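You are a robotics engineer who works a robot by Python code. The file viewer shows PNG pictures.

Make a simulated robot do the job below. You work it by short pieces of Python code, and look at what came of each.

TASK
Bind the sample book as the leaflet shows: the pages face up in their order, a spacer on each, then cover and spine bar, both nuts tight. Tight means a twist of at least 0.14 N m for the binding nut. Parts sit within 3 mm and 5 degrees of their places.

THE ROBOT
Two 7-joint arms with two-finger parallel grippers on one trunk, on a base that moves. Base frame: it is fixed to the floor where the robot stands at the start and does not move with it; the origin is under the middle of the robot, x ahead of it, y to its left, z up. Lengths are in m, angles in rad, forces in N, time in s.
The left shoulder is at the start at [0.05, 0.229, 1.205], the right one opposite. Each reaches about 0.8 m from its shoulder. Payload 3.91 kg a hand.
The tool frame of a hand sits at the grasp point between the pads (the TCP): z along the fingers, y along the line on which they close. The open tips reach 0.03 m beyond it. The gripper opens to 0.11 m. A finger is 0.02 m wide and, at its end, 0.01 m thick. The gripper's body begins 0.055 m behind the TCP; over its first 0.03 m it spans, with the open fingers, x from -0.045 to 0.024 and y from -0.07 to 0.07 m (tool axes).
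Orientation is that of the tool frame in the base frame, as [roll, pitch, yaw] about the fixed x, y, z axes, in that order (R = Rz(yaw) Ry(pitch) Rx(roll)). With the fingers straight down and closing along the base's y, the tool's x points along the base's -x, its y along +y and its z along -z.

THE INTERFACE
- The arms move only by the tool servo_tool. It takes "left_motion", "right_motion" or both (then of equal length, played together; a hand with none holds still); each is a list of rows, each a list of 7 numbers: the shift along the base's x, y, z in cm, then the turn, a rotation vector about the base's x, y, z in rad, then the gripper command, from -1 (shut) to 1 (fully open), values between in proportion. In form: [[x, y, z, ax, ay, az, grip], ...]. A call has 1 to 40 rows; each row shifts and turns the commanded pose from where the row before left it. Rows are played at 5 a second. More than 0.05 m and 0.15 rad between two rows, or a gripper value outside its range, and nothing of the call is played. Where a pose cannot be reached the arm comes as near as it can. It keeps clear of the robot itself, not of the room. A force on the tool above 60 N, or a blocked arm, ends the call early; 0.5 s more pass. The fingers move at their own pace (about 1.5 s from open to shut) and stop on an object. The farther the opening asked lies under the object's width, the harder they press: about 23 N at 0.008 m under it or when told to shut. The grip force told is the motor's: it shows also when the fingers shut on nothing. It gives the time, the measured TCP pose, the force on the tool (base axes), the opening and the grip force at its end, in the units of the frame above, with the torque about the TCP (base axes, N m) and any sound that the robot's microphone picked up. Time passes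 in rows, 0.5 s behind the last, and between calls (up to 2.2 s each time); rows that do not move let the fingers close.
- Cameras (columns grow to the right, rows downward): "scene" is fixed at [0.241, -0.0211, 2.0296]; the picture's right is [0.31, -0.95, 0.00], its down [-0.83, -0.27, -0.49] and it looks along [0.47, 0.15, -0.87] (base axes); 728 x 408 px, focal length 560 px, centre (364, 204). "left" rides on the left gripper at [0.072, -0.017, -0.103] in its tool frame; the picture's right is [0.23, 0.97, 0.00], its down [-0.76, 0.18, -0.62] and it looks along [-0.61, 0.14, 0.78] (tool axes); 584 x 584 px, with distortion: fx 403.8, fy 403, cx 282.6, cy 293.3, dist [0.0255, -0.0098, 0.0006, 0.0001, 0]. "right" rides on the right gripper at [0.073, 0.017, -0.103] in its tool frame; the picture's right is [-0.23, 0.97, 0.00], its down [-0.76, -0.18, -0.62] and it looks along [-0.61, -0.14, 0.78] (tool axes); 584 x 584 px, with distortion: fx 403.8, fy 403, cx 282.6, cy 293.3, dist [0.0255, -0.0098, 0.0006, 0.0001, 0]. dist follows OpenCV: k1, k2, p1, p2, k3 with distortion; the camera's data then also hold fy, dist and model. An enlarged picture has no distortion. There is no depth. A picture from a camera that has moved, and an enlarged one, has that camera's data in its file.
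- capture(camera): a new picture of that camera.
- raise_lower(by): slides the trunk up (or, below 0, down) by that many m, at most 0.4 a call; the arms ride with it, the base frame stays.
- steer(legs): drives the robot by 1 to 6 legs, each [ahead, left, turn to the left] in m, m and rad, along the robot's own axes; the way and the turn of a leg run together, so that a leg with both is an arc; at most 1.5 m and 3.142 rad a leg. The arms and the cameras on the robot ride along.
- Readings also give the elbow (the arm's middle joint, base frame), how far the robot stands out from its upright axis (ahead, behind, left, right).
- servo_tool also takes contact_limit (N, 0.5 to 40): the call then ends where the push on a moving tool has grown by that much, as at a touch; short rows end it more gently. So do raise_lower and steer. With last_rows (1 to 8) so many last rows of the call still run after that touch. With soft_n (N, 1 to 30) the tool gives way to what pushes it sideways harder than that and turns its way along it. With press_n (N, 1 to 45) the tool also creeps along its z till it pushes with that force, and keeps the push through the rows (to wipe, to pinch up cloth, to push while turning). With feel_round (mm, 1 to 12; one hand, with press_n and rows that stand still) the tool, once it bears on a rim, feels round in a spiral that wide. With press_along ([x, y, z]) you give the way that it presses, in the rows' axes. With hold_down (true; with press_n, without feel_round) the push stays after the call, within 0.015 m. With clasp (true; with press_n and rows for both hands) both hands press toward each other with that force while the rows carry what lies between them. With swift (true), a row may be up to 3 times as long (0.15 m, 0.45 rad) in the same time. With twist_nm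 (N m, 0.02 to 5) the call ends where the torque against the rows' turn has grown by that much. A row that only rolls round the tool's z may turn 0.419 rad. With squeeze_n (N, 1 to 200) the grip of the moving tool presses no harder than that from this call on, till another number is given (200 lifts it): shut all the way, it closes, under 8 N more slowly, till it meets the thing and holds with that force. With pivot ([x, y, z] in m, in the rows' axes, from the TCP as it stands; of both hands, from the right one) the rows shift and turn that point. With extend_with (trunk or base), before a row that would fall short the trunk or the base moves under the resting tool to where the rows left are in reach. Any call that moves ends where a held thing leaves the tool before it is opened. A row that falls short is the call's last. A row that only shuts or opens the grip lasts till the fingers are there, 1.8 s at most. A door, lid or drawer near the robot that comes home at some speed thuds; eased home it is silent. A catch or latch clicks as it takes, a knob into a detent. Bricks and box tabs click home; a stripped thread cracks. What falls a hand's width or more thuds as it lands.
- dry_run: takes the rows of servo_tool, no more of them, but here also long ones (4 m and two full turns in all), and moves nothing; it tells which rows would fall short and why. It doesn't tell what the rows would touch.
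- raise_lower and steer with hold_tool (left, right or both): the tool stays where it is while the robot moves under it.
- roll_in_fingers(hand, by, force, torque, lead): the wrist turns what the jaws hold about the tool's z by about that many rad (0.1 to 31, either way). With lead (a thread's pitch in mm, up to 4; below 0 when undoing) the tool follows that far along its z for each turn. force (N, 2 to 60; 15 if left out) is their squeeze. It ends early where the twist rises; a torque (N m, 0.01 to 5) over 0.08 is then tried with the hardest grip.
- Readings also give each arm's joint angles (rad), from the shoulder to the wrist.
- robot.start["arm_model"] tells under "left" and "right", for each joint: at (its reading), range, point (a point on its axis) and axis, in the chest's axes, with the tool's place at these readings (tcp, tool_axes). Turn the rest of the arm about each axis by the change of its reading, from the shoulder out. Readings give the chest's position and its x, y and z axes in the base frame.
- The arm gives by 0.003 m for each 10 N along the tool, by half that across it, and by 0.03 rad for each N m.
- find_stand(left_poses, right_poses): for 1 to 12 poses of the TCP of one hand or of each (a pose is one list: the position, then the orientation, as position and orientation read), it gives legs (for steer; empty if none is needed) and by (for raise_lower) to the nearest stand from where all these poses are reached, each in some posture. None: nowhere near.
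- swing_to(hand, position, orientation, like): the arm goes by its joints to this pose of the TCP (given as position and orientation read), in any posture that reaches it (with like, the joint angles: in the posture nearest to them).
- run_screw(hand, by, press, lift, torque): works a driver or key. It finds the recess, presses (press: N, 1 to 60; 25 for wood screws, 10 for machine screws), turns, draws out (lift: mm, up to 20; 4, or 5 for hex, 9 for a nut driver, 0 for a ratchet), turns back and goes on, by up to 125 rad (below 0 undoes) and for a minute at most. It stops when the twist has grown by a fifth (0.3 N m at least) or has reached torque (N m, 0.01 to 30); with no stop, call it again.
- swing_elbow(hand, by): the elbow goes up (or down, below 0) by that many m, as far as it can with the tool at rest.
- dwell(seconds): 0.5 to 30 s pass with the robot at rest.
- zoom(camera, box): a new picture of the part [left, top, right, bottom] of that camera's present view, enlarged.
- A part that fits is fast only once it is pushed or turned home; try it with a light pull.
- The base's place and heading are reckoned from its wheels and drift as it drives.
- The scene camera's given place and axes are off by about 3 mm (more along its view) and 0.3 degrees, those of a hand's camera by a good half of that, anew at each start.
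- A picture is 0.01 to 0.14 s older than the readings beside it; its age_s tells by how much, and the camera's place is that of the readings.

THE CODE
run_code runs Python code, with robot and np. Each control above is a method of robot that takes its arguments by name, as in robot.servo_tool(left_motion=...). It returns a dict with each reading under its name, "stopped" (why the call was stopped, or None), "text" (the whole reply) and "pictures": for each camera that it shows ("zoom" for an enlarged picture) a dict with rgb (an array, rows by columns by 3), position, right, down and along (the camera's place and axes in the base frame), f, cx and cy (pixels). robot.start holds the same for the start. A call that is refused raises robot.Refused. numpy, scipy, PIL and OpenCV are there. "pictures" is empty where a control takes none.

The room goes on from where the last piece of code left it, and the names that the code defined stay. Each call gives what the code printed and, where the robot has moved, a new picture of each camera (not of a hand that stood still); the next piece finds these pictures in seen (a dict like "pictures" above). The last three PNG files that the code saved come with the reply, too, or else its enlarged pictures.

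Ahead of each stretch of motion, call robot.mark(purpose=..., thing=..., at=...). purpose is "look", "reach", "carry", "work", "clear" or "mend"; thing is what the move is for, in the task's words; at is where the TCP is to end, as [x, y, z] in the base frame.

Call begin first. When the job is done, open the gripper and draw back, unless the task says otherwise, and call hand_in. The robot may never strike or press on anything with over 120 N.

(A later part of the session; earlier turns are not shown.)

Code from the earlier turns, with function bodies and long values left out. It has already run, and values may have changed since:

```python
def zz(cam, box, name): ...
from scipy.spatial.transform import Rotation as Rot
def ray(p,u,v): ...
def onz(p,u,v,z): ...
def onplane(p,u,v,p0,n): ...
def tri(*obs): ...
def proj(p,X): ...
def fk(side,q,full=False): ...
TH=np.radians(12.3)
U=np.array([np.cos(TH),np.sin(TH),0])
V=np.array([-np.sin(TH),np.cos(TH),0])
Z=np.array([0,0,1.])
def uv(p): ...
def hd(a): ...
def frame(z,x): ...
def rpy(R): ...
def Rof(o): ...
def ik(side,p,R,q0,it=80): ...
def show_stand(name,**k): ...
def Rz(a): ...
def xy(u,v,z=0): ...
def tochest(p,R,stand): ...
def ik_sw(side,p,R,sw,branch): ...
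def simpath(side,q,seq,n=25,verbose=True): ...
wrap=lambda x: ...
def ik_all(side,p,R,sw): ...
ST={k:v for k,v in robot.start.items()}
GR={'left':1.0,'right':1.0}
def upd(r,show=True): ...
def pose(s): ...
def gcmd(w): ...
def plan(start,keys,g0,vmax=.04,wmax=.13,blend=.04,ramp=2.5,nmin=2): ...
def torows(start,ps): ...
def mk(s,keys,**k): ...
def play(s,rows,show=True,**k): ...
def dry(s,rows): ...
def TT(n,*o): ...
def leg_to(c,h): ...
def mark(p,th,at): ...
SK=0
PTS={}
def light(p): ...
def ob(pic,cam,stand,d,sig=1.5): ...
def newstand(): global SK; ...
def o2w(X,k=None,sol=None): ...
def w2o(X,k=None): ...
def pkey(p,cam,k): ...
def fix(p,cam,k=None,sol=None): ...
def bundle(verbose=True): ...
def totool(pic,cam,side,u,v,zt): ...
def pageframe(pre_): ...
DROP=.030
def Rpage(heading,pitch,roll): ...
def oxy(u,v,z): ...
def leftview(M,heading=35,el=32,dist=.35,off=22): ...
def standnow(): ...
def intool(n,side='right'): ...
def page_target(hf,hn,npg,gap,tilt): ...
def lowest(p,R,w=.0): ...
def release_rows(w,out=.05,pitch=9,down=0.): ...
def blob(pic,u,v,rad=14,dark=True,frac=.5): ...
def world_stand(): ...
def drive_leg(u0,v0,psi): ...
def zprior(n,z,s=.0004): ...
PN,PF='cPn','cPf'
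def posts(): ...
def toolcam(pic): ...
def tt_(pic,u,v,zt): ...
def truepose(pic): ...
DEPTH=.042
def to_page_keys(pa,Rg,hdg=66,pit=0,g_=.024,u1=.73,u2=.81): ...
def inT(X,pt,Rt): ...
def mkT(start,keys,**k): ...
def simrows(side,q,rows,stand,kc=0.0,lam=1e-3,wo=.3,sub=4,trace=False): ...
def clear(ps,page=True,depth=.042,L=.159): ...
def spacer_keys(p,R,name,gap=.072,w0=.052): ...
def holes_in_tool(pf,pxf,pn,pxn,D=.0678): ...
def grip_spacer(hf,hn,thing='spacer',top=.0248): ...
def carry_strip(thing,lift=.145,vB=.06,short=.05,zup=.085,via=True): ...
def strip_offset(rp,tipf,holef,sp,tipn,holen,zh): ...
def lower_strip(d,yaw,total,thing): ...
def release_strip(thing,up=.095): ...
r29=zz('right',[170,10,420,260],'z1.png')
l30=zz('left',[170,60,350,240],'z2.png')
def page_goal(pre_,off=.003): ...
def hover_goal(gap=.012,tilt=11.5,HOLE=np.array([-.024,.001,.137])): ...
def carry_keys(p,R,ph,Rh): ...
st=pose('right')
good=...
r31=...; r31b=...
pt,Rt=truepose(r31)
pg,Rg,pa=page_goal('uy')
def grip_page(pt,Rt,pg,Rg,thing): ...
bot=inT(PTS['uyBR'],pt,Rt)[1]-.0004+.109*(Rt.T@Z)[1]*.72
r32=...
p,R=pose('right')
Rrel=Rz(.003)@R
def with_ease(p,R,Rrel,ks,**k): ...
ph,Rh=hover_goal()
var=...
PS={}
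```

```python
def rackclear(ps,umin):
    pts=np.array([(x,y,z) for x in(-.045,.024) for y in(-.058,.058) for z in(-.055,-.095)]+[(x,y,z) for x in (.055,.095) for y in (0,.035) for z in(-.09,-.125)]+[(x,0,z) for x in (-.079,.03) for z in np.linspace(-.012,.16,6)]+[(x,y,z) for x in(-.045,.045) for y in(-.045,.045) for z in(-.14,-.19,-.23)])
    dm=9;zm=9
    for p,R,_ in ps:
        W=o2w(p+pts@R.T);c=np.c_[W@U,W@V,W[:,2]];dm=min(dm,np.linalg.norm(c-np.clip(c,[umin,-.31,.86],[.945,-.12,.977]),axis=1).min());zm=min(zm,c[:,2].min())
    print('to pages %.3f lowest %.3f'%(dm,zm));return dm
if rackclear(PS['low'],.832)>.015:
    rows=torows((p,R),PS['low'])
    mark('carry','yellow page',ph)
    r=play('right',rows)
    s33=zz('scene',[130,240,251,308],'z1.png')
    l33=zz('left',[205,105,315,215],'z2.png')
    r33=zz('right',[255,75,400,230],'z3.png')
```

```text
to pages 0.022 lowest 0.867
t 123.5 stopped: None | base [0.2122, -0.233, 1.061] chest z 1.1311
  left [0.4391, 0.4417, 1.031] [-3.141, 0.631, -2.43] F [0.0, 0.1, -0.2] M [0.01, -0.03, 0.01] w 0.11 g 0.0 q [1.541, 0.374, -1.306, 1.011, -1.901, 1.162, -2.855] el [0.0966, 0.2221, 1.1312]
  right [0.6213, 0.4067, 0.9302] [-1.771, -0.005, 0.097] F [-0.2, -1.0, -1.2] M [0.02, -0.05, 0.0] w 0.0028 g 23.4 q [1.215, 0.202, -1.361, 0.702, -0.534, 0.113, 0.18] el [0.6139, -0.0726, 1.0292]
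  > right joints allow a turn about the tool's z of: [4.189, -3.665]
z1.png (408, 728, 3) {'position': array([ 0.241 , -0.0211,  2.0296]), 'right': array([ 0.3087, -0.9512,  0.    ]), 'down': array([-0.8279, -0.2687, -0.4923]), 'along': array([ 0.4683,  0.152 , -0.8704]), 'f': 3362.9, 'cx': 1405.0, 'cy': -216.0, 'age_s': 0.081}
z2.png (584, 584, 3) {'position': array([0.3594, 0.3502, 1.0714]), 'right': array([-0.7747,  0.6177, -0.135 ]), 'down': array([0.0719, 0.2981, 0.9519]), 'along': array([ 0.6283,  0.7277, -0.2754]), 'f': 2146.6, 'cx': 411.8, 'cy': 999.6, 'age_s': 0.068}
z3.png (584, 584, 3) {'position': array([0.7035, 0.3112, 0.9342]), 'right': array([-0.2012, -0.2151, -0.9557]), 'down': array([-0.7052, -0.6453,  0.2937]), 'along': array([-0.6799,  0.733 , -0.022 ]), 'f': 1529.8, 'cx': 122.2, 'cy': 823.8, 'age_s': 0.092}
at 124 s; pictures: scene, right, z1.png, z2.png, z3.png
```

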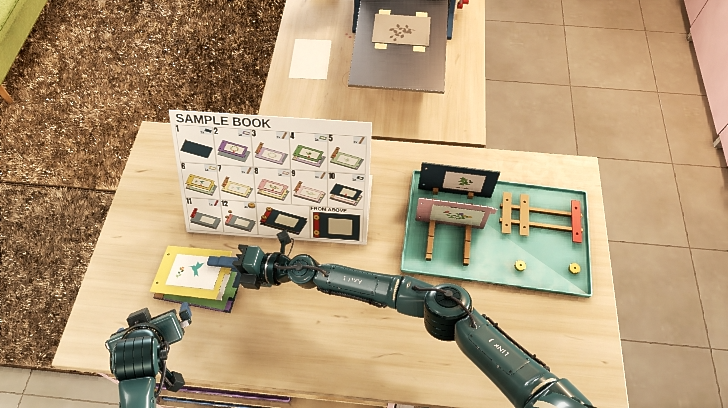

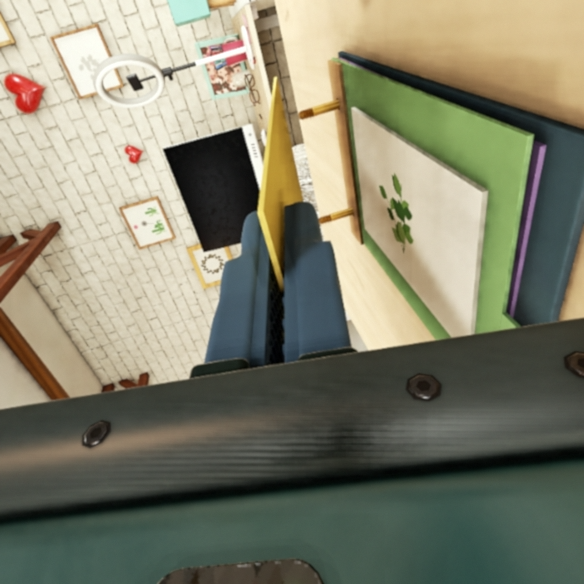

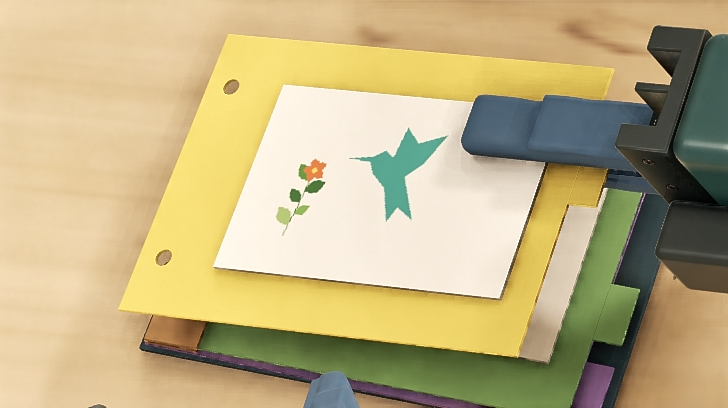

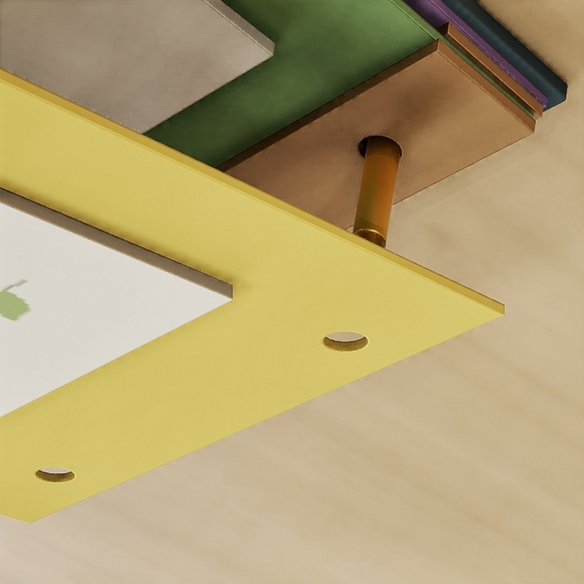

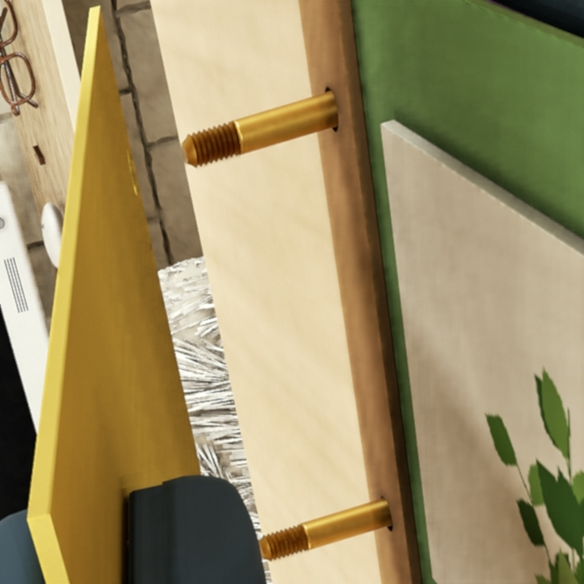

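```python
ob(s33,'scene',0,{'g_hf':(231.5,86.5),'g_hn':(164,257.5),'g_TL':(228,34),'g_BL':(118,308),'g_pBL':(214,266),'g_TR':(614,69)},.8)
ob(l33,'left',SK,{'g_hn':(345.5,341),'g_hf':(55,474.5),'g_TL':(31,523),'g_BL':(504,314),'g_pBL':(232,299),'fpBL':(274,55),'g_sh':(380,149),'g_sc':(534,131)})
ob(l30,'left',SK,{'g_sh':(342,234),'g_sc':(437,223)});zprior('g_sh',.8695,.001);zprior('g_sc',.8695,.001)
ob(r33,'right',SK,{'cPf':(183,151),'cPn':(262,549),'g_TL':(89,9),'g_TR':(28,518),'fpTL':(382,125)})
sd=bundle(False)
def page_offset(pre_,pic,t_=.0016):
    pt,Rt=truepose(pic);M,e,n_=posts()
    for n in (pre_+'hf',pre_+'hn',PF,PN): print(n,w2o(PTS[n]),inT(PTS[n],pt,Rt)*1000)
    f_=w2o(PTS[PF])-w2o(PTS[pre_+'hf']);n2=w2o(PTS[PN])-w2o(PTS[pre_+'hn']);yaw=((f_-n2)@n_)/.0678
    d=(f_+n2)/2+n_*t_*.1;print('tip-hole',f_*1000,n2*1000,'yaw',round(yaw,4),'lowest',lowest(pt,Rt));return d,yaw,pt,Rt
def lower_page(d,yaw,pt,thing,through=.005):
    M,e,n_=posts();total=-d[2]+through;p,R=pose('right')
    lat=np.array([d[0],d[1],0])+np.cross(Z*yaw,pt-M)
    mark('carry',thing,p+lat-Z*total)
    rows=[[float(lat[0]*100),float(lat[1]*100),-.15,0,0,float(yaw),-1]]
    w=np.array([.3,.35,.3,.25,.25,.2]);rows+=[[0,0,-float(x),0,0,0,-1] for x in w/w.sum()*(total*100-.15)]
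    return play('right',rows,contact_limit=3)
d,yaw,pt,Rt=page_offset('g_',r33)
if np.linalg.norm(d[:2])<.004 and -.014<d[2]<-.006:
    r=lower_page(d,yaw,pt,'yellow page')
    s34=zz('scene',[130,240,251,308],'z1.png')
    l34=zz('left',[200,95,310,205],'z2.png')
```

```text
rms 0.375651973762004
('s', 5) [-2.02  2.08 24.48] +- [0.94 1.12 1.69]
g_hf [0.6177 0.5414 0.9019] [  9.4091   1.6377 136.033 ]
g_hn [0.55   0.5348 0.9015] [-58.6505   1.5618 135.9065]
cPf [0.6176 0.5427 0.8922] [  9.3562  10.8911 139.2884]
cPn [0.5501 0.5366 0.8918] [-58.4788  10.7134 139.5466]
tip-hole [-0.1197  1.3475 -9.7157] [ 0.0658  1.7644 -9.691 ] yaw -0.0059 lowest 0.8843618904437228
t 125.4 stopped: None | base [0.2122, -0.233, 1.061] chest z 1.1311
  left [0.4389, 0.4417, 1.031] [-3.141, 0.631, -2.43] F [0.0, 1.0, 0.2] M [-0.03, 0.0, 0.0] w 0.11 g 0.1 q [1.541, 0.374, -1.306, 1.011, -1.901, 1.162, -2.855] el [0.0959, 0.2251, 1.1283]
  right [0.6193, 0.4074, 0.9169] [-1.772, -0.005, 0.088] F [-0.1, 0.1, -0.3] M [-0.01, -0.02, 0.01] w 0.0028 g 23.1 q [1.176, 0.168, -1.29, 0.649, -0.55, 0.131, 0.119] el [0.6043, -0.0674, 1.0215]
  > right joints allow a turn about the tool's z of: [4.014, -3.491]
z1.png (408, 728, 3) {'position': array([ 0.241 , -0.0211,  2.0296]), 'right': array([ 0.3087, -0.9512,  0.    ]), 'down': array([-0.8279, -0.2687, -0.4923]), 'along': array([ 0.4683,  0.152 , -0.8704]), 'f': 3362.9, 'cx': 1405.0, 'cy': -216.0, 'age_s': 0.082}
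z2.png (584, 584, 3) {'position': array([0.3593, 0.3502, 1.0714]), 'right': array([-0.7748,  0.6176, -0.135 ]), 'down': array([0.0718, 0.2982, 0.9519]), 'along': array([ 0.6282,  0.7278, -0.2754]), 'f': 2146.6, 'cx': 438.2, 'cy': 1052.4, 'age_s': 0.069}
at 125 s; pictures: scene, right, z1.png, z2.png
```

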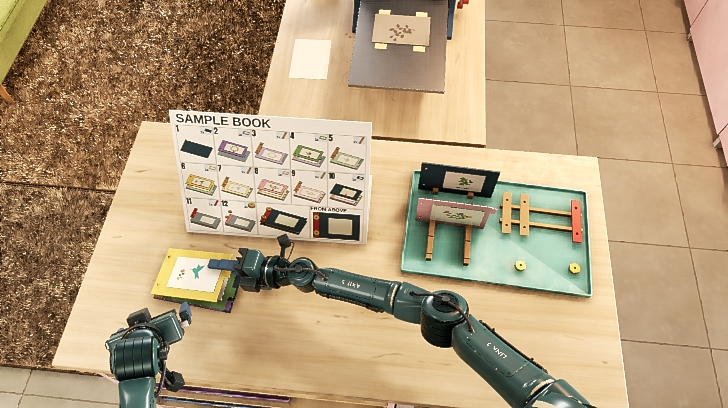

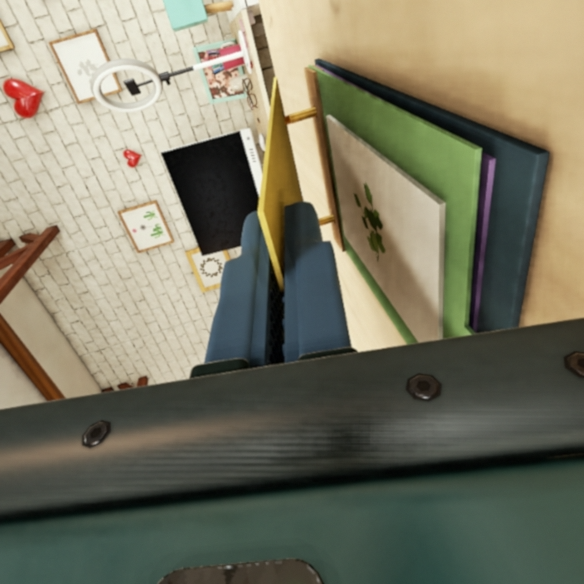

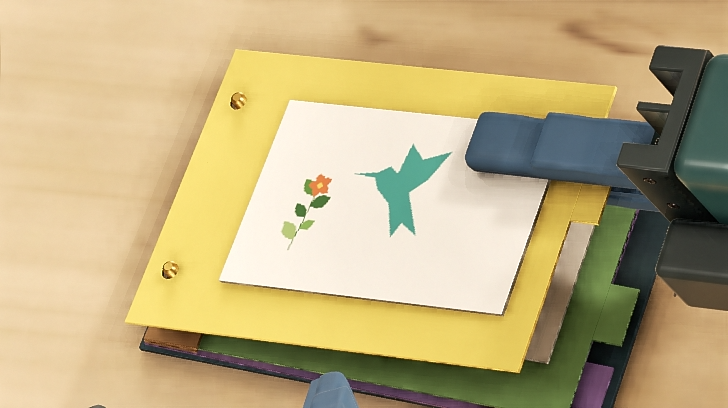

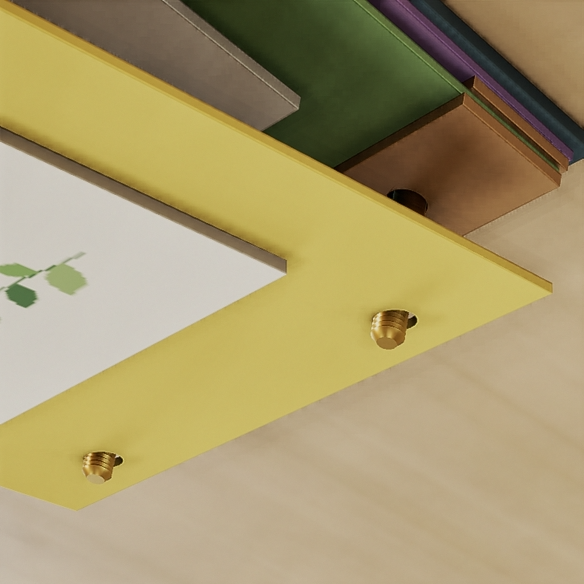

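```python
p,R=pose('right')
ps=release_rows(.046,out=.07,down=.002)
print([round(float(lowest(a_,b_,.046)),4) for a_,b_,_ in ps])
rows1=torows((p,R),ps);e1=ps[-1][:2]
ks,psp,Rsp=spacer_keys(*e1,'s2',w0=.046)
d=dry('right',rows1+torows(e1,plan(e1,ks,gcmd(.046))))
mark('clear','yellow page',e1[0])
r=play('right',rows1,show=False);print(r['stopped'],ST['right_wrist_force'],ST['right_joint angles'],ST['right_elbow'])
l35=zz('left',[185,50,335,200],'z1.png')
```

```text
[0.8709, 0.8709, 0.8709, 0.8709, 0.8709, 0.872, 0.8744, 0.8756, 0.8756, 0.8756, 0.8756]
34 rows: every row is in reach
None [-0.2, 0.2, 0.0] [1.484, 0.433, -1.941, 1.141, -0.33, -0.11, 0.463] [0.6763, -0.11, 1.0999]
z1.png (584, 584, 3) {'position': array([0.3592, 0.3503, 1.0713]), 'right': array([-0.7748,  0.6175, -0.1352]), 'down': array([0.0717, 0.2984, 0.9518]), 'along': array([ 0.6282,  0.7277, -0.2755]), 'f': 1575.5, 'cx': 379.7, 'cy': 946.3, 'age_s': 0.087}
at 129 s; pictures: scene, right, z1.png
```

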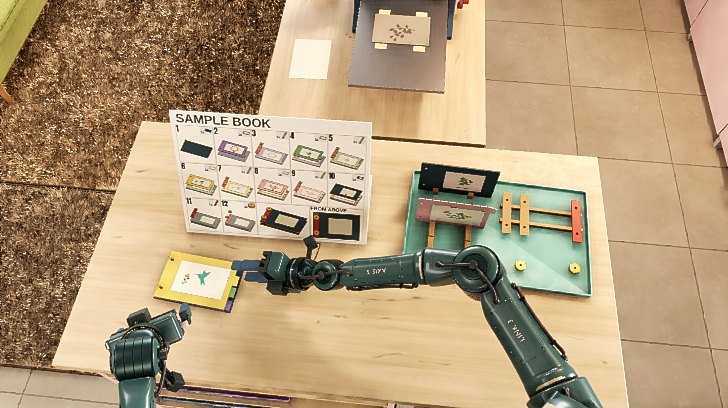

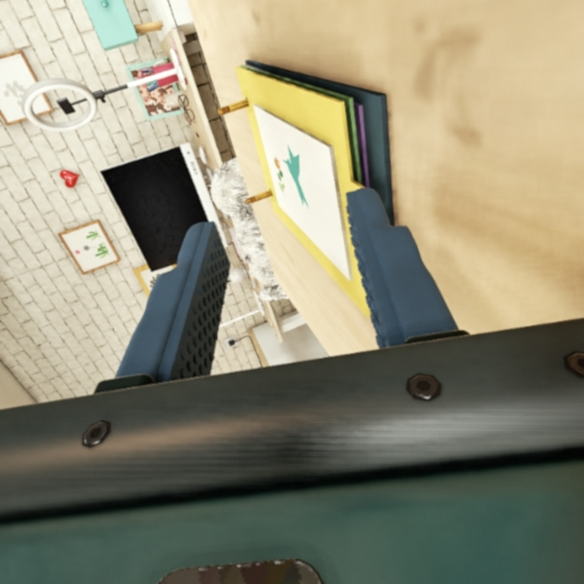

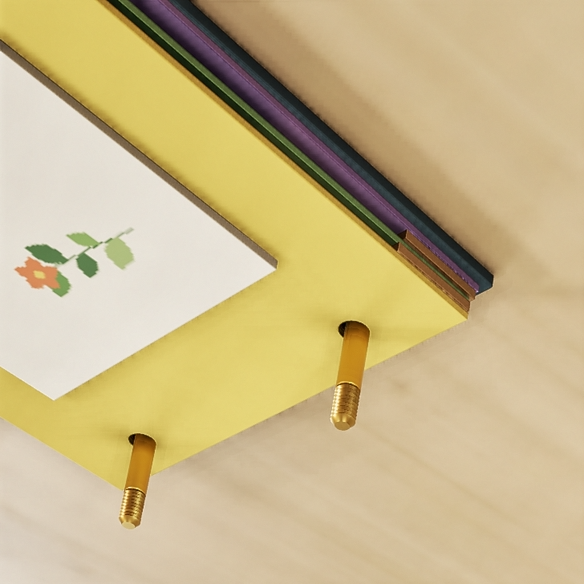

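```python
def rackclear(ps,umin,page=False):
    pts=[(x,y,z) for x in(-.024,.024) for y in(-.06,.06) for z in(-.055,-.095)]+[(-.047,y,z) for y in(-.025,.025) for z in(-.055,-.095)]+[(x,y,z) for x in (.055,.095) for y in (0,.035) for z in(-.09,-.125)]+[(x,y,z) for x in(-.045,.045) for y in(-.045,.045) for z in(-.14,-.19,-.23)]+[(x,y,z) for x in(-.01,.01) for y in(-.033,.033) for z in (.03,-.02)]
    if page: pts+=[(x,0,z) for x in (-.079,.03) for z in np.linspace(-.012,.16,6)]
    pts=np.array(pts);dm=9;zm=9
    for p,R,_ in ps:
        W=o2w(p+pts@R.T);c=np.c_[W@U,W@V,W[:,2]];dm=min(dm,np.linalg.norm(c-np.clip(c,[umin,-.308,.86],[.94,-.12,.977]),axis=1).min());zm=min(zm,c[:,2].min())
    print('to pages %.3f lowest %.3f'%(dm,zm));return dm
ks,psp,Rsp=spacer_keys(*pose('right'),'s2',w0=.046);ps=plan(pose('right'),ks,GR['right']);rows=torows(pose('right'),ps);d=dry('right',rows)
dm=rackclear(ps+[(psp+Z*.025,Rsp,0)],.832)
if 'every row' in d['text'] and dm>.01:
    mark('reach','spacer',psp+Z*.025)
    r=play('right',rows)
    r36=zz('right',[160,40,400,290],'z1.png')
    s36=zz('scene',[133,246,254,314],'z2.png')
    print(proj(fix(r36,'right'),[PTS['t'+n] for n in ('s2f','s2n')]))
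```

```text
23 rows: every row is in reach
to pages 0.010 lowest 0.871
at 129 s; pictures: scene
```

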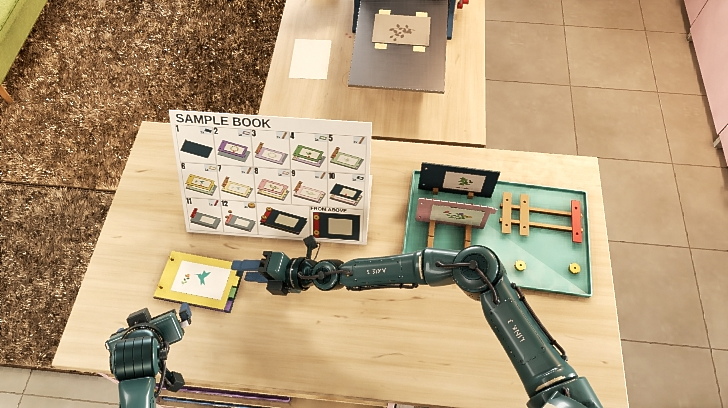

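```python
def gripper_cloud(w=.027):
    g_=lambda a_,b_,n:np.linspace(a_,b_,n)
    pts=[(x,y,z) for x in g_(-.025,.025,4) for y in g_(-.06,.06,9) for z in g_(-.095,-.055,3)]+[(-.047,y,z) for y in g_(-.025,.025,3) for z in(-.055,-.095)]+[(x,y,z) for x in (.055,.095) for y in (0,.035) for z in(-.09,-.125)]+[(x,y,z) for x in g_(-.045,.045,4) for y in g_(-.045,.045,4) for z in(-.14,-.19,-.23)]+[(x,s*(w/2+th),z) for x in(-.01,.01) for s in(-1,1) for z,th in ((.03,.011),(0,.019),(-.025,.019),(-.05,.025))]
    return np.array(pts)
def pageclear(ps,names):
    pts=gripper_cloud();best=(9,None)
    for i,(p,R,_) in enumerate(ps):
        W=o2w(p+pts@R.T)
        for nm in names:
            A=PTS[nm+'TR'];tt=PTS[nm+'TL']-A;L=np.linalg.norm(tt);tt/=L;aa=np.cross(tt,Z);Y=W-A;c=np.c_[Y@tt,Y@aa,Y[:,2]]
            dm=np.linalg.norm(c-np.clip(c,[-.013 if nm!='uc' else 0,-.002,-.11],[L,.005,0]),axis=1).min()
            if dm<best[0]: best=(dm,i,nm)
    print('nearest page',best,len(ps));return best[0]
if pageclear(ps+[(psp+Z*z,Rsp,0) for z in(.06,.045,.025)],['upi','uc'])>.012:
    mark('reach','spacer',psp+Z*.025)
    r=play('right',rows)
    r36=zz('right',[160,40,400,290],'z1.png')
    s36=zz('scene',[133,246,254,314],'z2.png')
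    print(proj(fix(r36,'right'),[PTS['t'+n] for n in ('s2f','s2n')]))
```

```text
nearest page (np.float64(0.02191727967289859), 25, 'uc') 26
t 134.8 stopped: None | base [0.2122, -0.233, 1.061] chest z 1.131
  left [0.4389, 0.4417, 1.031] [-3.141, 0.631, -2.43] F [-0.4, -0.1, -0.5] M [0.0, -0.03, 0.0] w 0.11 g 0.1 q [1.543, 0.374, -1.306, 1.009, -1.901, 1.164, -2.857] el [0.0959, 0.2251, 1.1283]
  right [0.952, -0.2023, 0.9484] [3.141, 0.001, 0.129] F [0.0, 0.3, 0.2] M [-0.02, 0.02, 0.0] w 0.0269 g 0.0 q [2.058, 1.431, -2.124, 1.185, 1.658, -1.529, -2.475] el [0.727, -0.4022, 1.1486]
  > right joints allow a turn about the tool's z of: [5.411, -0.524]
z1.png (584, 584, 3) {'position': array([ 1.0276, -0.2091,  1.0512]), 'right': array([-0.101 , -0.9949,  0.0005]), 'down': array([-0.7776,  0.0793,  0.6237]), 'along': array([-0.6206,  0.0626, -0.7817]), 'f': 948.3, 'cx': 298.0, 'cy': 591.7, 'age_s': 0.064}
z2.png (408, 728, 3) {'position': array([ 0.241 , -0.0211,  2.0296]), 'right': array([ 0.3087, -0.9512,  0.    ]), 'down': array([-0.8279, -0.2687, -0.4923]), 'along': array([ 0.4683,  0.152 , -0.8704]), 'f': 3362.9, 'cx': 1387.0, 'cy': -252.0, 'age_s': 0.085}
[[252.9841 150.7016]
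 [337.3929 485.8305]]
at 135 s; pictures: scene, right, z1.png, z2.png
```

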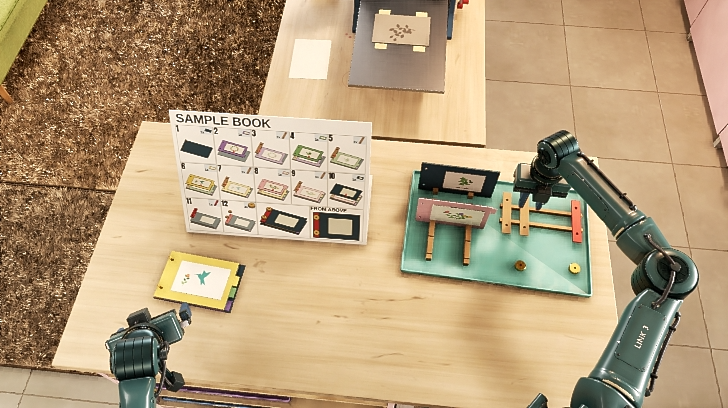

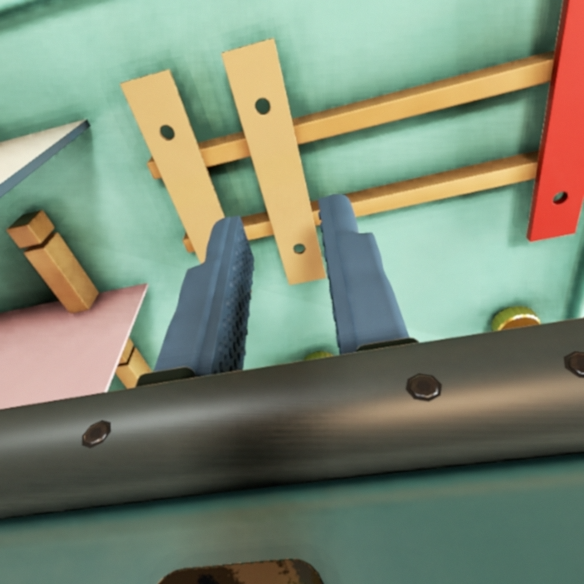

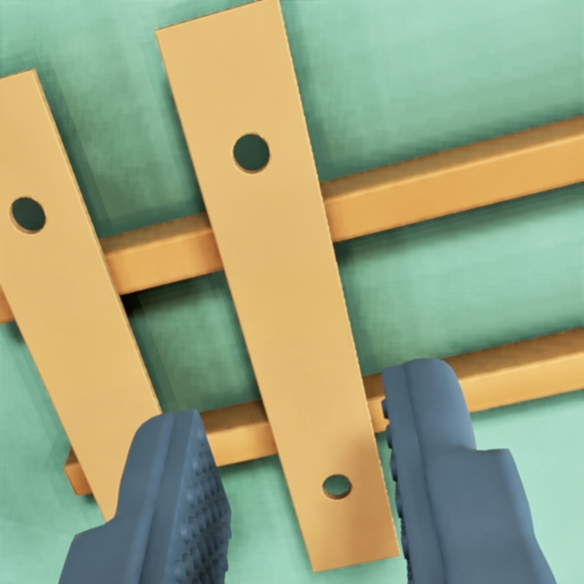

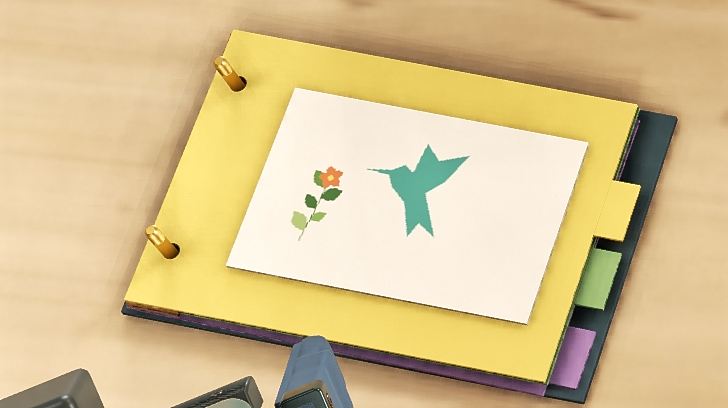

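```python
hf,hn=holes_in_tool(r36,(251.5,153),r36,(337,486.5));print(hf*1000,hn*1000)
r=grip_spacer(hf,hn)
r37=zz('right',[190,90,400,340],'z3.png')
if .018<ST['right_gripper_width']<.0205 and not r['stopped']:
    r=carry_strip('spacer',lift=.15,short=.056)
    r38=zz('right',[85,60,335,330],'z1.png')
    s38=zz('scene',[133,240,254,308],'z2.png')
```

```text
[34.107  -0.6929 70.6837] [-33.6894   0.003   70.6837]
spacer top [ 0.9521 -0.202   0.8777] shift [  0.098    0.3183 -45.8841]
t 136.8 stopped: None | base [0.2122, -0.233, 1.061] chest z 1.131
  left [0.4389, 0.4417, 1.031] [-3.141, 0.631, -2.43] F [1.0, 0.5, 1.5] M [0.01, -0.04, 0.0] w 0.11 g 0.1 q [1.543, 0.374, -1.306, 1.009, -1.901, 1.164, -2.857] el [0.0959, 0.2251, 1.1283]
  right [0.9533, -0.2012, 0.9023] [-3.141, -0.001, 0.146] F [0.0, -0.5, 0.1] M [-0.02, -0.01, -0.01] w 0.0188 g 22.6 q [1.937, 1.422, -2.147, 1.178, 1.705, -1.395, -2.498] el [0.7307, -0.3964, 1.143]
  > right joints allow a turn about the tool's z of: [5.411, -0.524]
z3.png (584, 584, 3) {'position': array([ 1.0277, -0.2073,  1.0053]), 'right': array([-0.0838, -0.9965, -0.0004]), 'down': array([-0.7787,  0.0652,  0.624 ]), 'along': array([-0.6218,  0.0526, -0.7815]), 'f': 945.1, 'cx': 263.0, 'cy': 474.4, 'age_s': 0.064}
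clearance: left hand 0.205 leaflet 0.123 over rack 0.045
20 rows: every row is in reach
None 0.0188
t 144.0 stopped: None | base [0.1452, 0.093, 1.053] chest z 1.1303
  left [0.3753, 0.7681, 1.0299] [-3.141, 0.63, -2.439] F [-0.6, 0.7, -0.3] M [0.01, 0.0, -0.01] w 0.11 g 0.2 q [1.543, 0.374, -1.306, 1.009, -1.901, 1.164, -2.857] el [0.0302, 0.5529, 1.1301]
  right [0.5872, 0.4886, 0.9787] [3.14, 0.005, 0.087] F [-0.1, 0.6, -0.6] M [-0.03, -0.01, -0.01] w 0.0188 g 22.7 q [1.843, 0.515, -1.922, 1.257, 1.869, -1.445, -1.492] el [0.6196, 0.1895, 1.1981]
z1.png (584, 584, 3) {'position': array([0.6612, 0.4775, 1.0801]), 'right': array([-0.1422, -0.9899,  0.0012]), 'down': array([-0.7711,  0.1115,  0.6268]), 'along': array([-0.6206,  0.0882, -0.7792]), 'f': 876.7, 'cx': 448.4, 'cy': 504.1, 'age_s': 0.087}
z2.png (408, 728, 3) {'position': array([ 0.241 , -0.0211,  2.0296]), 'right': array([ 0.3087, -0.9512,  0.    ]), 'down': array([-0.8279, -0.2687, -0.4923]), 'along': array([ 0.4683,  0.152 , -0.8704]), 'f': 3362.9, 'cx': 1387.0, 'cy': -216.0, 'age_s': 0.076}
at 144 s; pictures: scene, right, left, z3.png, z1.png, z2.png
```

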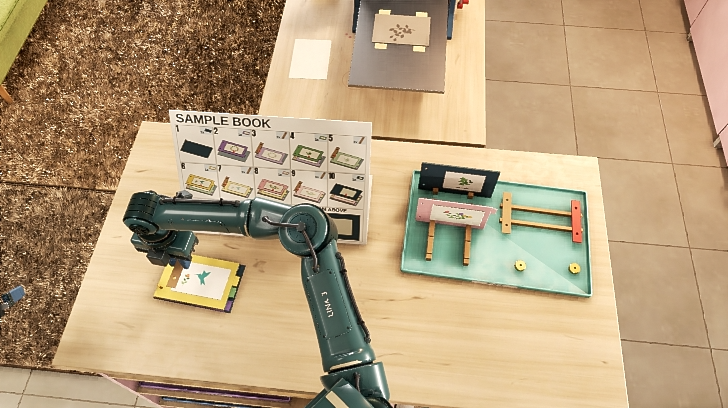

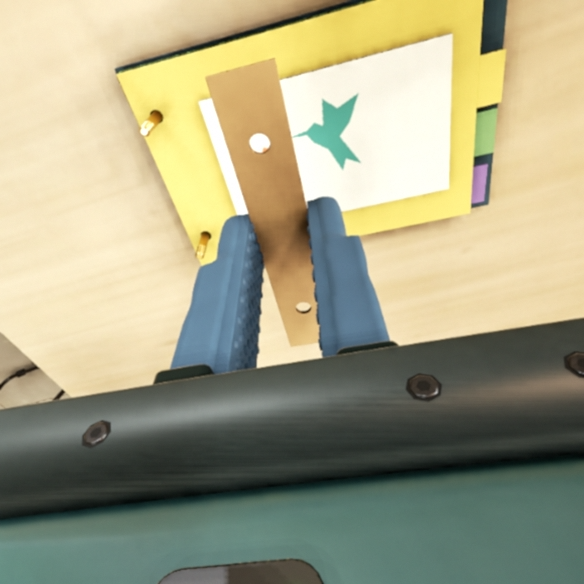

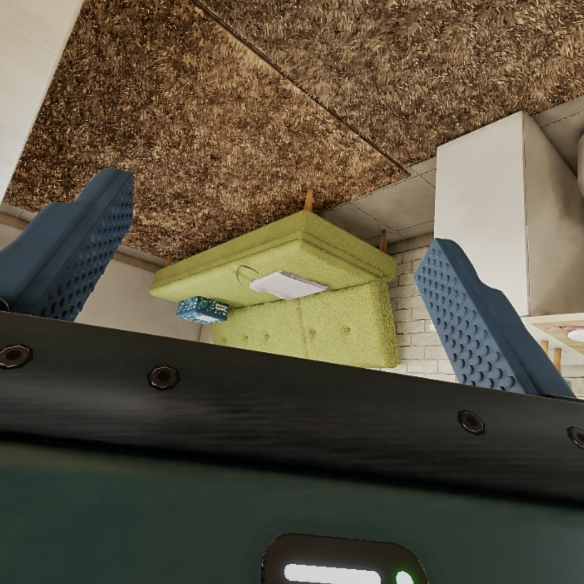

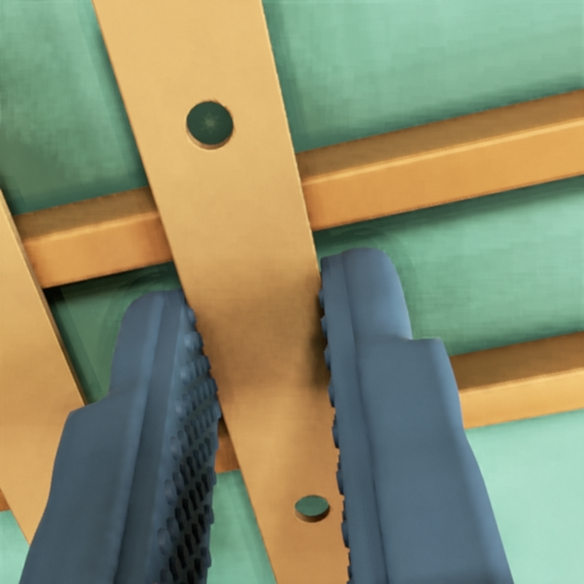

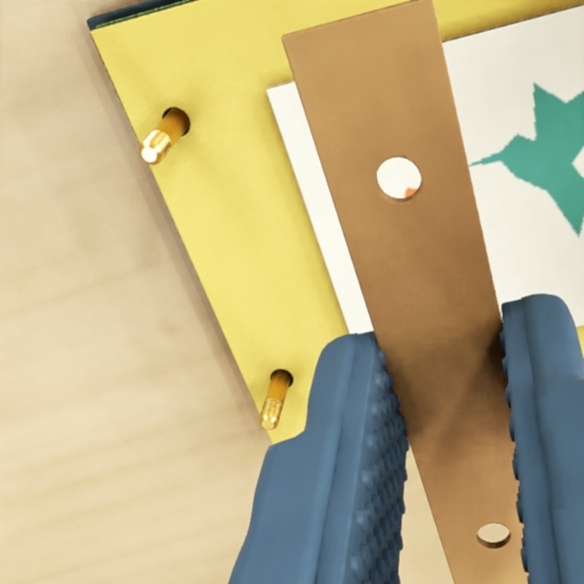

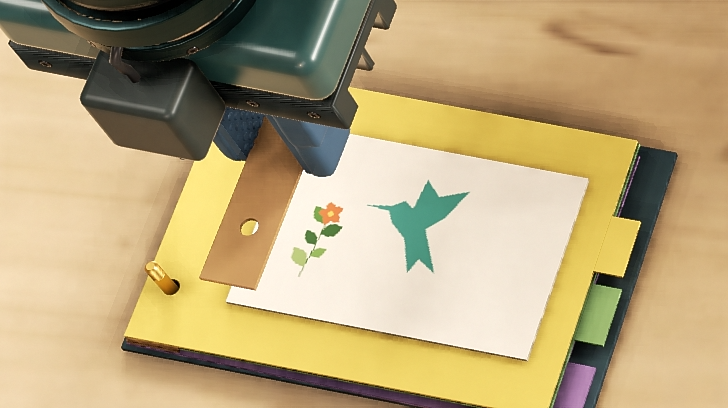

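```python
ob(s36,'scene',0,{'hpTL':(295,88),'hpTR':(588,142),'hpBR':(527,323),'hpBL':(226,265)},.8)
ob(l35,'left',5,{'cPn':(343,425),'cPf':(129,524),'hpTL':(54,400),'hpBL':(277,269)})
ob(r38,'right',SK,{'cPf':(149,156),'cPn':(268,424),'cFL':(86,21),'hpTL':(267,89)},1.2)
ob(seen['right'],'right',SK,{'hpTR':(452,34),'hpBR':(449,189)},.7)
sd=bundle(False)
def hover_strip(pic,hf,hn,thing,gap=.006):
    pt,Rt=truepose(pic);print(pt-pose('right')[0],inT(PTS[PF],pt,Rt)*1000,inT(PTS[PN],pt,Rt)*1000)
    p2,R2_=page_target(hf,hn,np.array([0,0,-1.]),gap,0)
    mark('carry',thing,p2)
    return play('right',mkT((pt,Rt),[(p2+Z*.022,R2_,-1),(p2,R2_,-1)],vmax=.02,blend=.015))
hf,hn=holes_in_tool(r38,(399,179),r38,(493.5,535));print(hf,hn,holes_in_tool(r38,(149,156),r38,(268,424)))
r=hover_strip(r38,hf,hn,'spacer')
s39=zz('scene',[110,240,231,308],'z1.png')
r39=zz('right',[215,100,315,200],'z2.png')
```

```text
rms 0.37534714735154895
('s', 6) [-6.41 -3.62 23.97] +- [1.62 1.87 3.32]
[0.0342 0.0002 0.0252] [-0.0336  0.0003  0.0252] (array([ 0.032 , -0.0567,  0.0862]), array([-0.0358, -0.0559,  0.0862]))
[-0.0003 -0.0003 -0.0015] [ 32.3815 -56.1281  84.9575] [-35.4469 -55.7555  85.5668]
t 145.8 stopped: None | base [0.1451, 0.0934, 1.051] chest z 1.1303
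  left [0.3753, 0.7682, 1.0302] [-3.141, 0.63, -2.439] F [0.1, 0.4, 0.4] M [-0.02, 0.0, 0.03] w 0.11 g 0.0 q [1.543, 0.374, -1.306, 1.009, -1.901, 1.164, -2.857] el [0.0302, 0.5529, 1.1301]
  right [0.5798, 0.5433, 0.9247] [3.14, -0.002, 0.095] F [0.6, 0.3, 0.7] M [-0.02, 0.01, 0.02] w 0.0188 g 22.6 q [1.682, 0.302, -1.899, 0.922, 1.836, -1.407, -1.604] el [0.5746, 0.2457, 1.1576]
  > right joints allow a turn about the tool's z of: [4.712, -1.396]
z1.png (408, 728, 3) {'position': array([ 0.241 , -0.0211,  2.0296]), 'right': array([ 0.3087, -0.9512,  0.    ]), 'down': array([-0.8279, -0.2687, -0.4923]), 'along': array([ 0.4683,  0.152 , -0.8704]), 'f': 3362.9, 'cx': 1525.0, 'cy': -216.0, 'age_s': 0.09}
z2.png (584, 584, 3) {'position': array([0.6538, 0.5345, 1.0266]), 'right': array([-0.1335, -0.9911,  0.0012]), 'down': array([-0.7768,  0.1054,  0.6208]), 'along': array([-0.6155,  0.0819, -0.7839]), 'f': 2362.0, 'cx': 394.6, 'cy': 1128.9, 'age_s': 0.068}
at 146 s; pictures: scene, right, z1.png, z2.png
```

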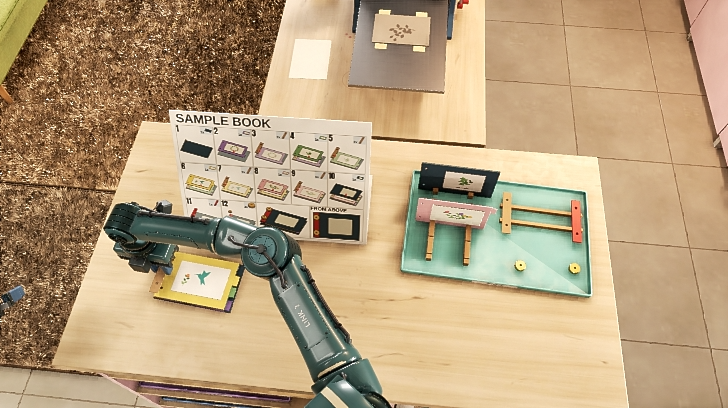

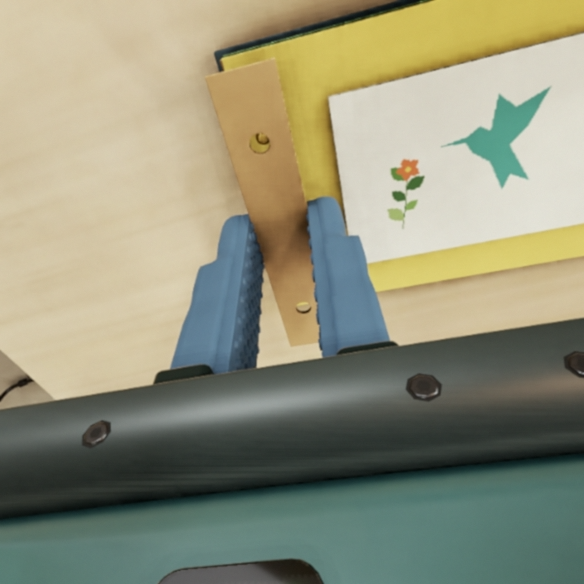

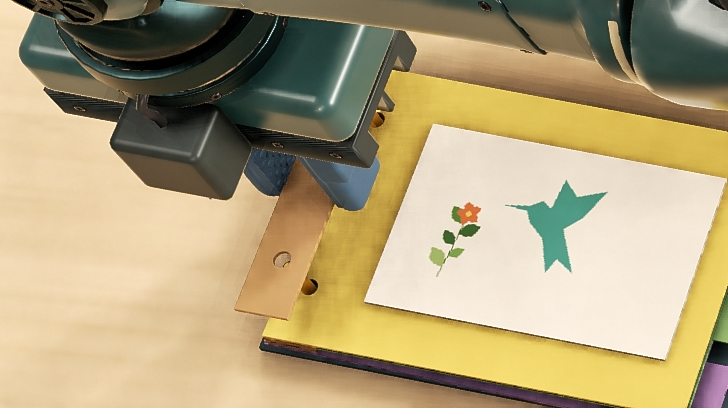

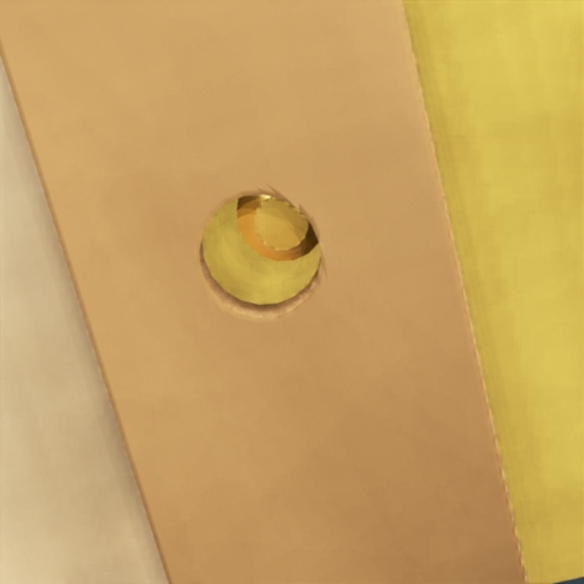

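```python
d,yaw,g_=strip_offset(r39,(281,223),(263,254),s39,(289.6,266),(282,260),hf[2])
ztop=PTS['hpTL'][2]-.002;tipz=PTS[PN][2]+g_-(.03-hf[2]);total=tipz-ztop-.0025;print(ztop,tipz,total)
r=lower_strip(d,yaw,total,'spacer')
r40=zz('right',[170,60,420,350],'z1.png')
```

```text
gap 4.9 far [-0.0456 -0.767  -4.9365] near [-0.0012 -1.2493 -4.9375] yaw 0.0071
0.8704435348208105 0.8920069022696072 0.019063367448796723
t 147.6 stopped: None | base [0.1451, 0.0934, 1.051] chest z 1.1275
  left [0.3756, 0.7672, 1.0327] [3.141, 0.63, -2.439] F [-0.3, -0.1, 0.3] M [-0.03, -0.02, 0.01] w 0.11 g 0.1 q [1.55, 0.372, -1.304, 1.005, -1.897, 1.171, -2.859] el [0.0345, 0.554, 1.1284]
  right [0.5804, 0.5415, 0.906] [3.14, -0.001, 0.095] F [0.4, -0.3, -0.1] M [0.02, 0.01, 0.03] w 0.0188 g 22.8 q [1.677, 0.297, -1.951, 0.925, 1.866, -1.361, -1.606] el [0.5778, 0.246, 1.1524]
  > right joints allow a turn about the tool's z of: [4.712, -1.396]
z1.png (584, 584, 3) {'position': array([0.6531, 0.5321, 1.0082]), 'right': array([-0.1336, -0.991 ,  0.0031]), 'down': array([-0.7755,  0.1066,  0.6223]), 'along': array([-0.6171,  0.0807, -0.7828]), 'f': 815.8, 'cx': 267.0, 'cy': 469.2, 'age_s': 0.068}
at 148 s; pictures: scene, right, z1.png
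```

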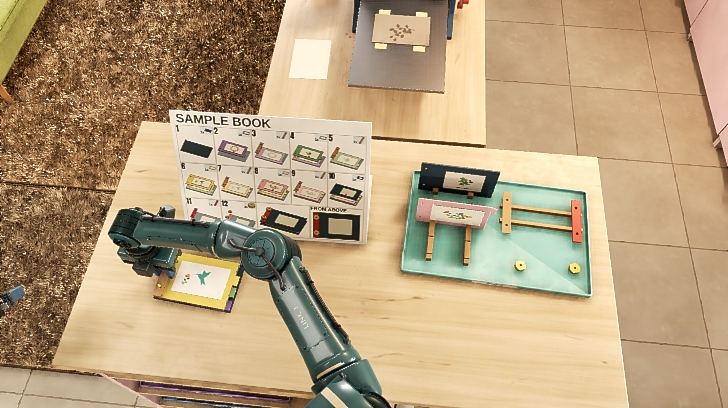

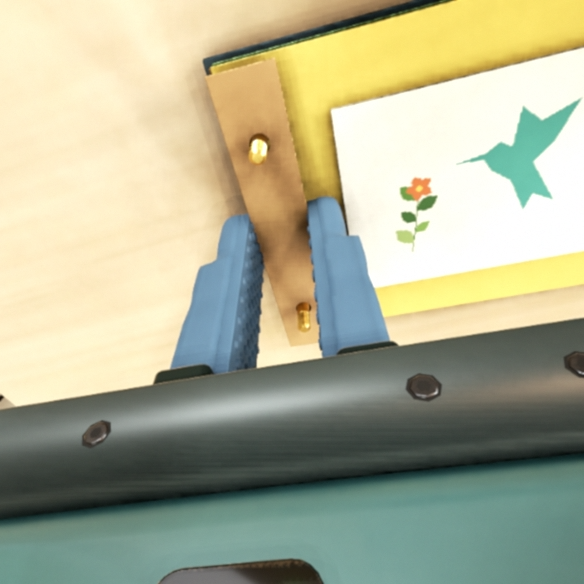

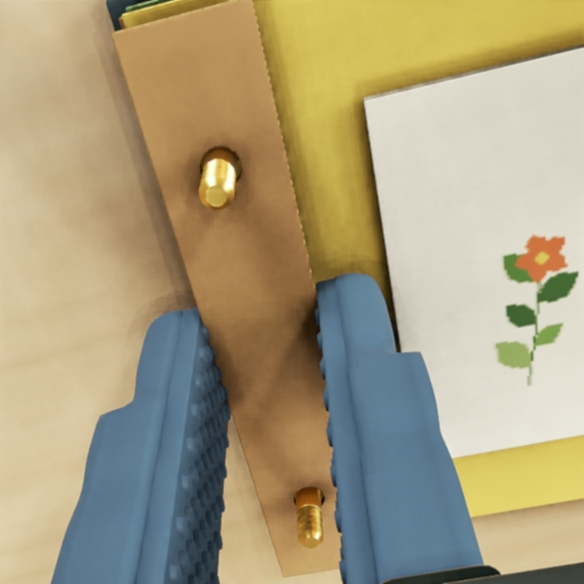

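```python
r=release_strip('spacer',.09);print(r['stopped'])
r41=zz('right',[170,10,420,260],'z1.png')
s41=zz('scene',[133,246,254,314],'z3.png')
cw,hw=world_stand();print(uv(cw),np.degrees(hw-TH))
lg,cA=drive_leg(.153,-.272,49.5);print(lg)
mark('reach','pink page',w2o(PTS['upiTR'])-Z*.03)
r=upd(robot.steer(legs=[lg]));newstand()
l42=zz('left',[170,60,350,240],'z2.png')
```

```text
None
z1.png (584, 584, 3) {'position': array([0.6545, 0.5321, 1.0972]), 'right': array([-0.1348, -0.9909,  0.0037]), 'down': array([-0.7747,  0.1077,  0.6231]), 'along': array([-0.6178,  0.0811, -0.7822]), 'f': 945.4, 'cx': 263.1, 'cy': 660.3, 'age_s': 0.07}
z3.png (408, 728, 3) {'position': array([ 0.241 , -0.0211,  2.0296]), 'right': array([ 0.3087, -0.9512,  0.    ]), 'down': array([-0.8279, -0.2687, -0.4923]), 'along': array([ 0.4683,  0.152 , -0.8704]), 'f': 3362.9, 'cx': 1387.0, 'cy': -252.0, 'age_s': 0.091}
[0.1546 0.0582 0.    ] 49.29140230627015
[-0.25172761615664346, -0.21365625783870337, 0.0036407165676526354]
t 153.1 stopped: None | base [0.2023, -0.2395, 1.058] chest z 1.1309
  left [0.4356, 0.4381, 1.0309] [-3.14, 0.63, -2.434] F [0.2, 0.2, -0.3] M [0.02, -0.01, -0.03] w 0.11 g 0.1 q [1.541, 0.374, -1.306, 1.009, -1.901, 1.162, -2.857] el [0.0875, 0.224, 1.129]
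  right [0.6403, 0.2121, 0.9927] [3.139, -0.002, 0.099] F [-0.8, 0.5, 0.3] M [0.01, -0.02, 0.02] w 0.0258 g 0.0 q [1.799, 0.305, -1.885, 0.918, 1.89, -1.517, -1.614] el [0.6375, -0.0875, 1.1919]
z2.png (584, 584, 3) {'position': array([0.354 , 0.3477, 1.0719]), 'right': array([-0.7719,  0.6216, -0.1335]), 'down': array([0.0737, 0.2959, 0.9523]), 'along': array([ 0.6315,  0.7252, -0.2743]), 'f': 1312.7, 'cx': 365.1, 'cy': 756.1, 'age_s': 0.086}
at 153 s; pictures: scene, right, left, z1.png, z3.png, z2.png
```

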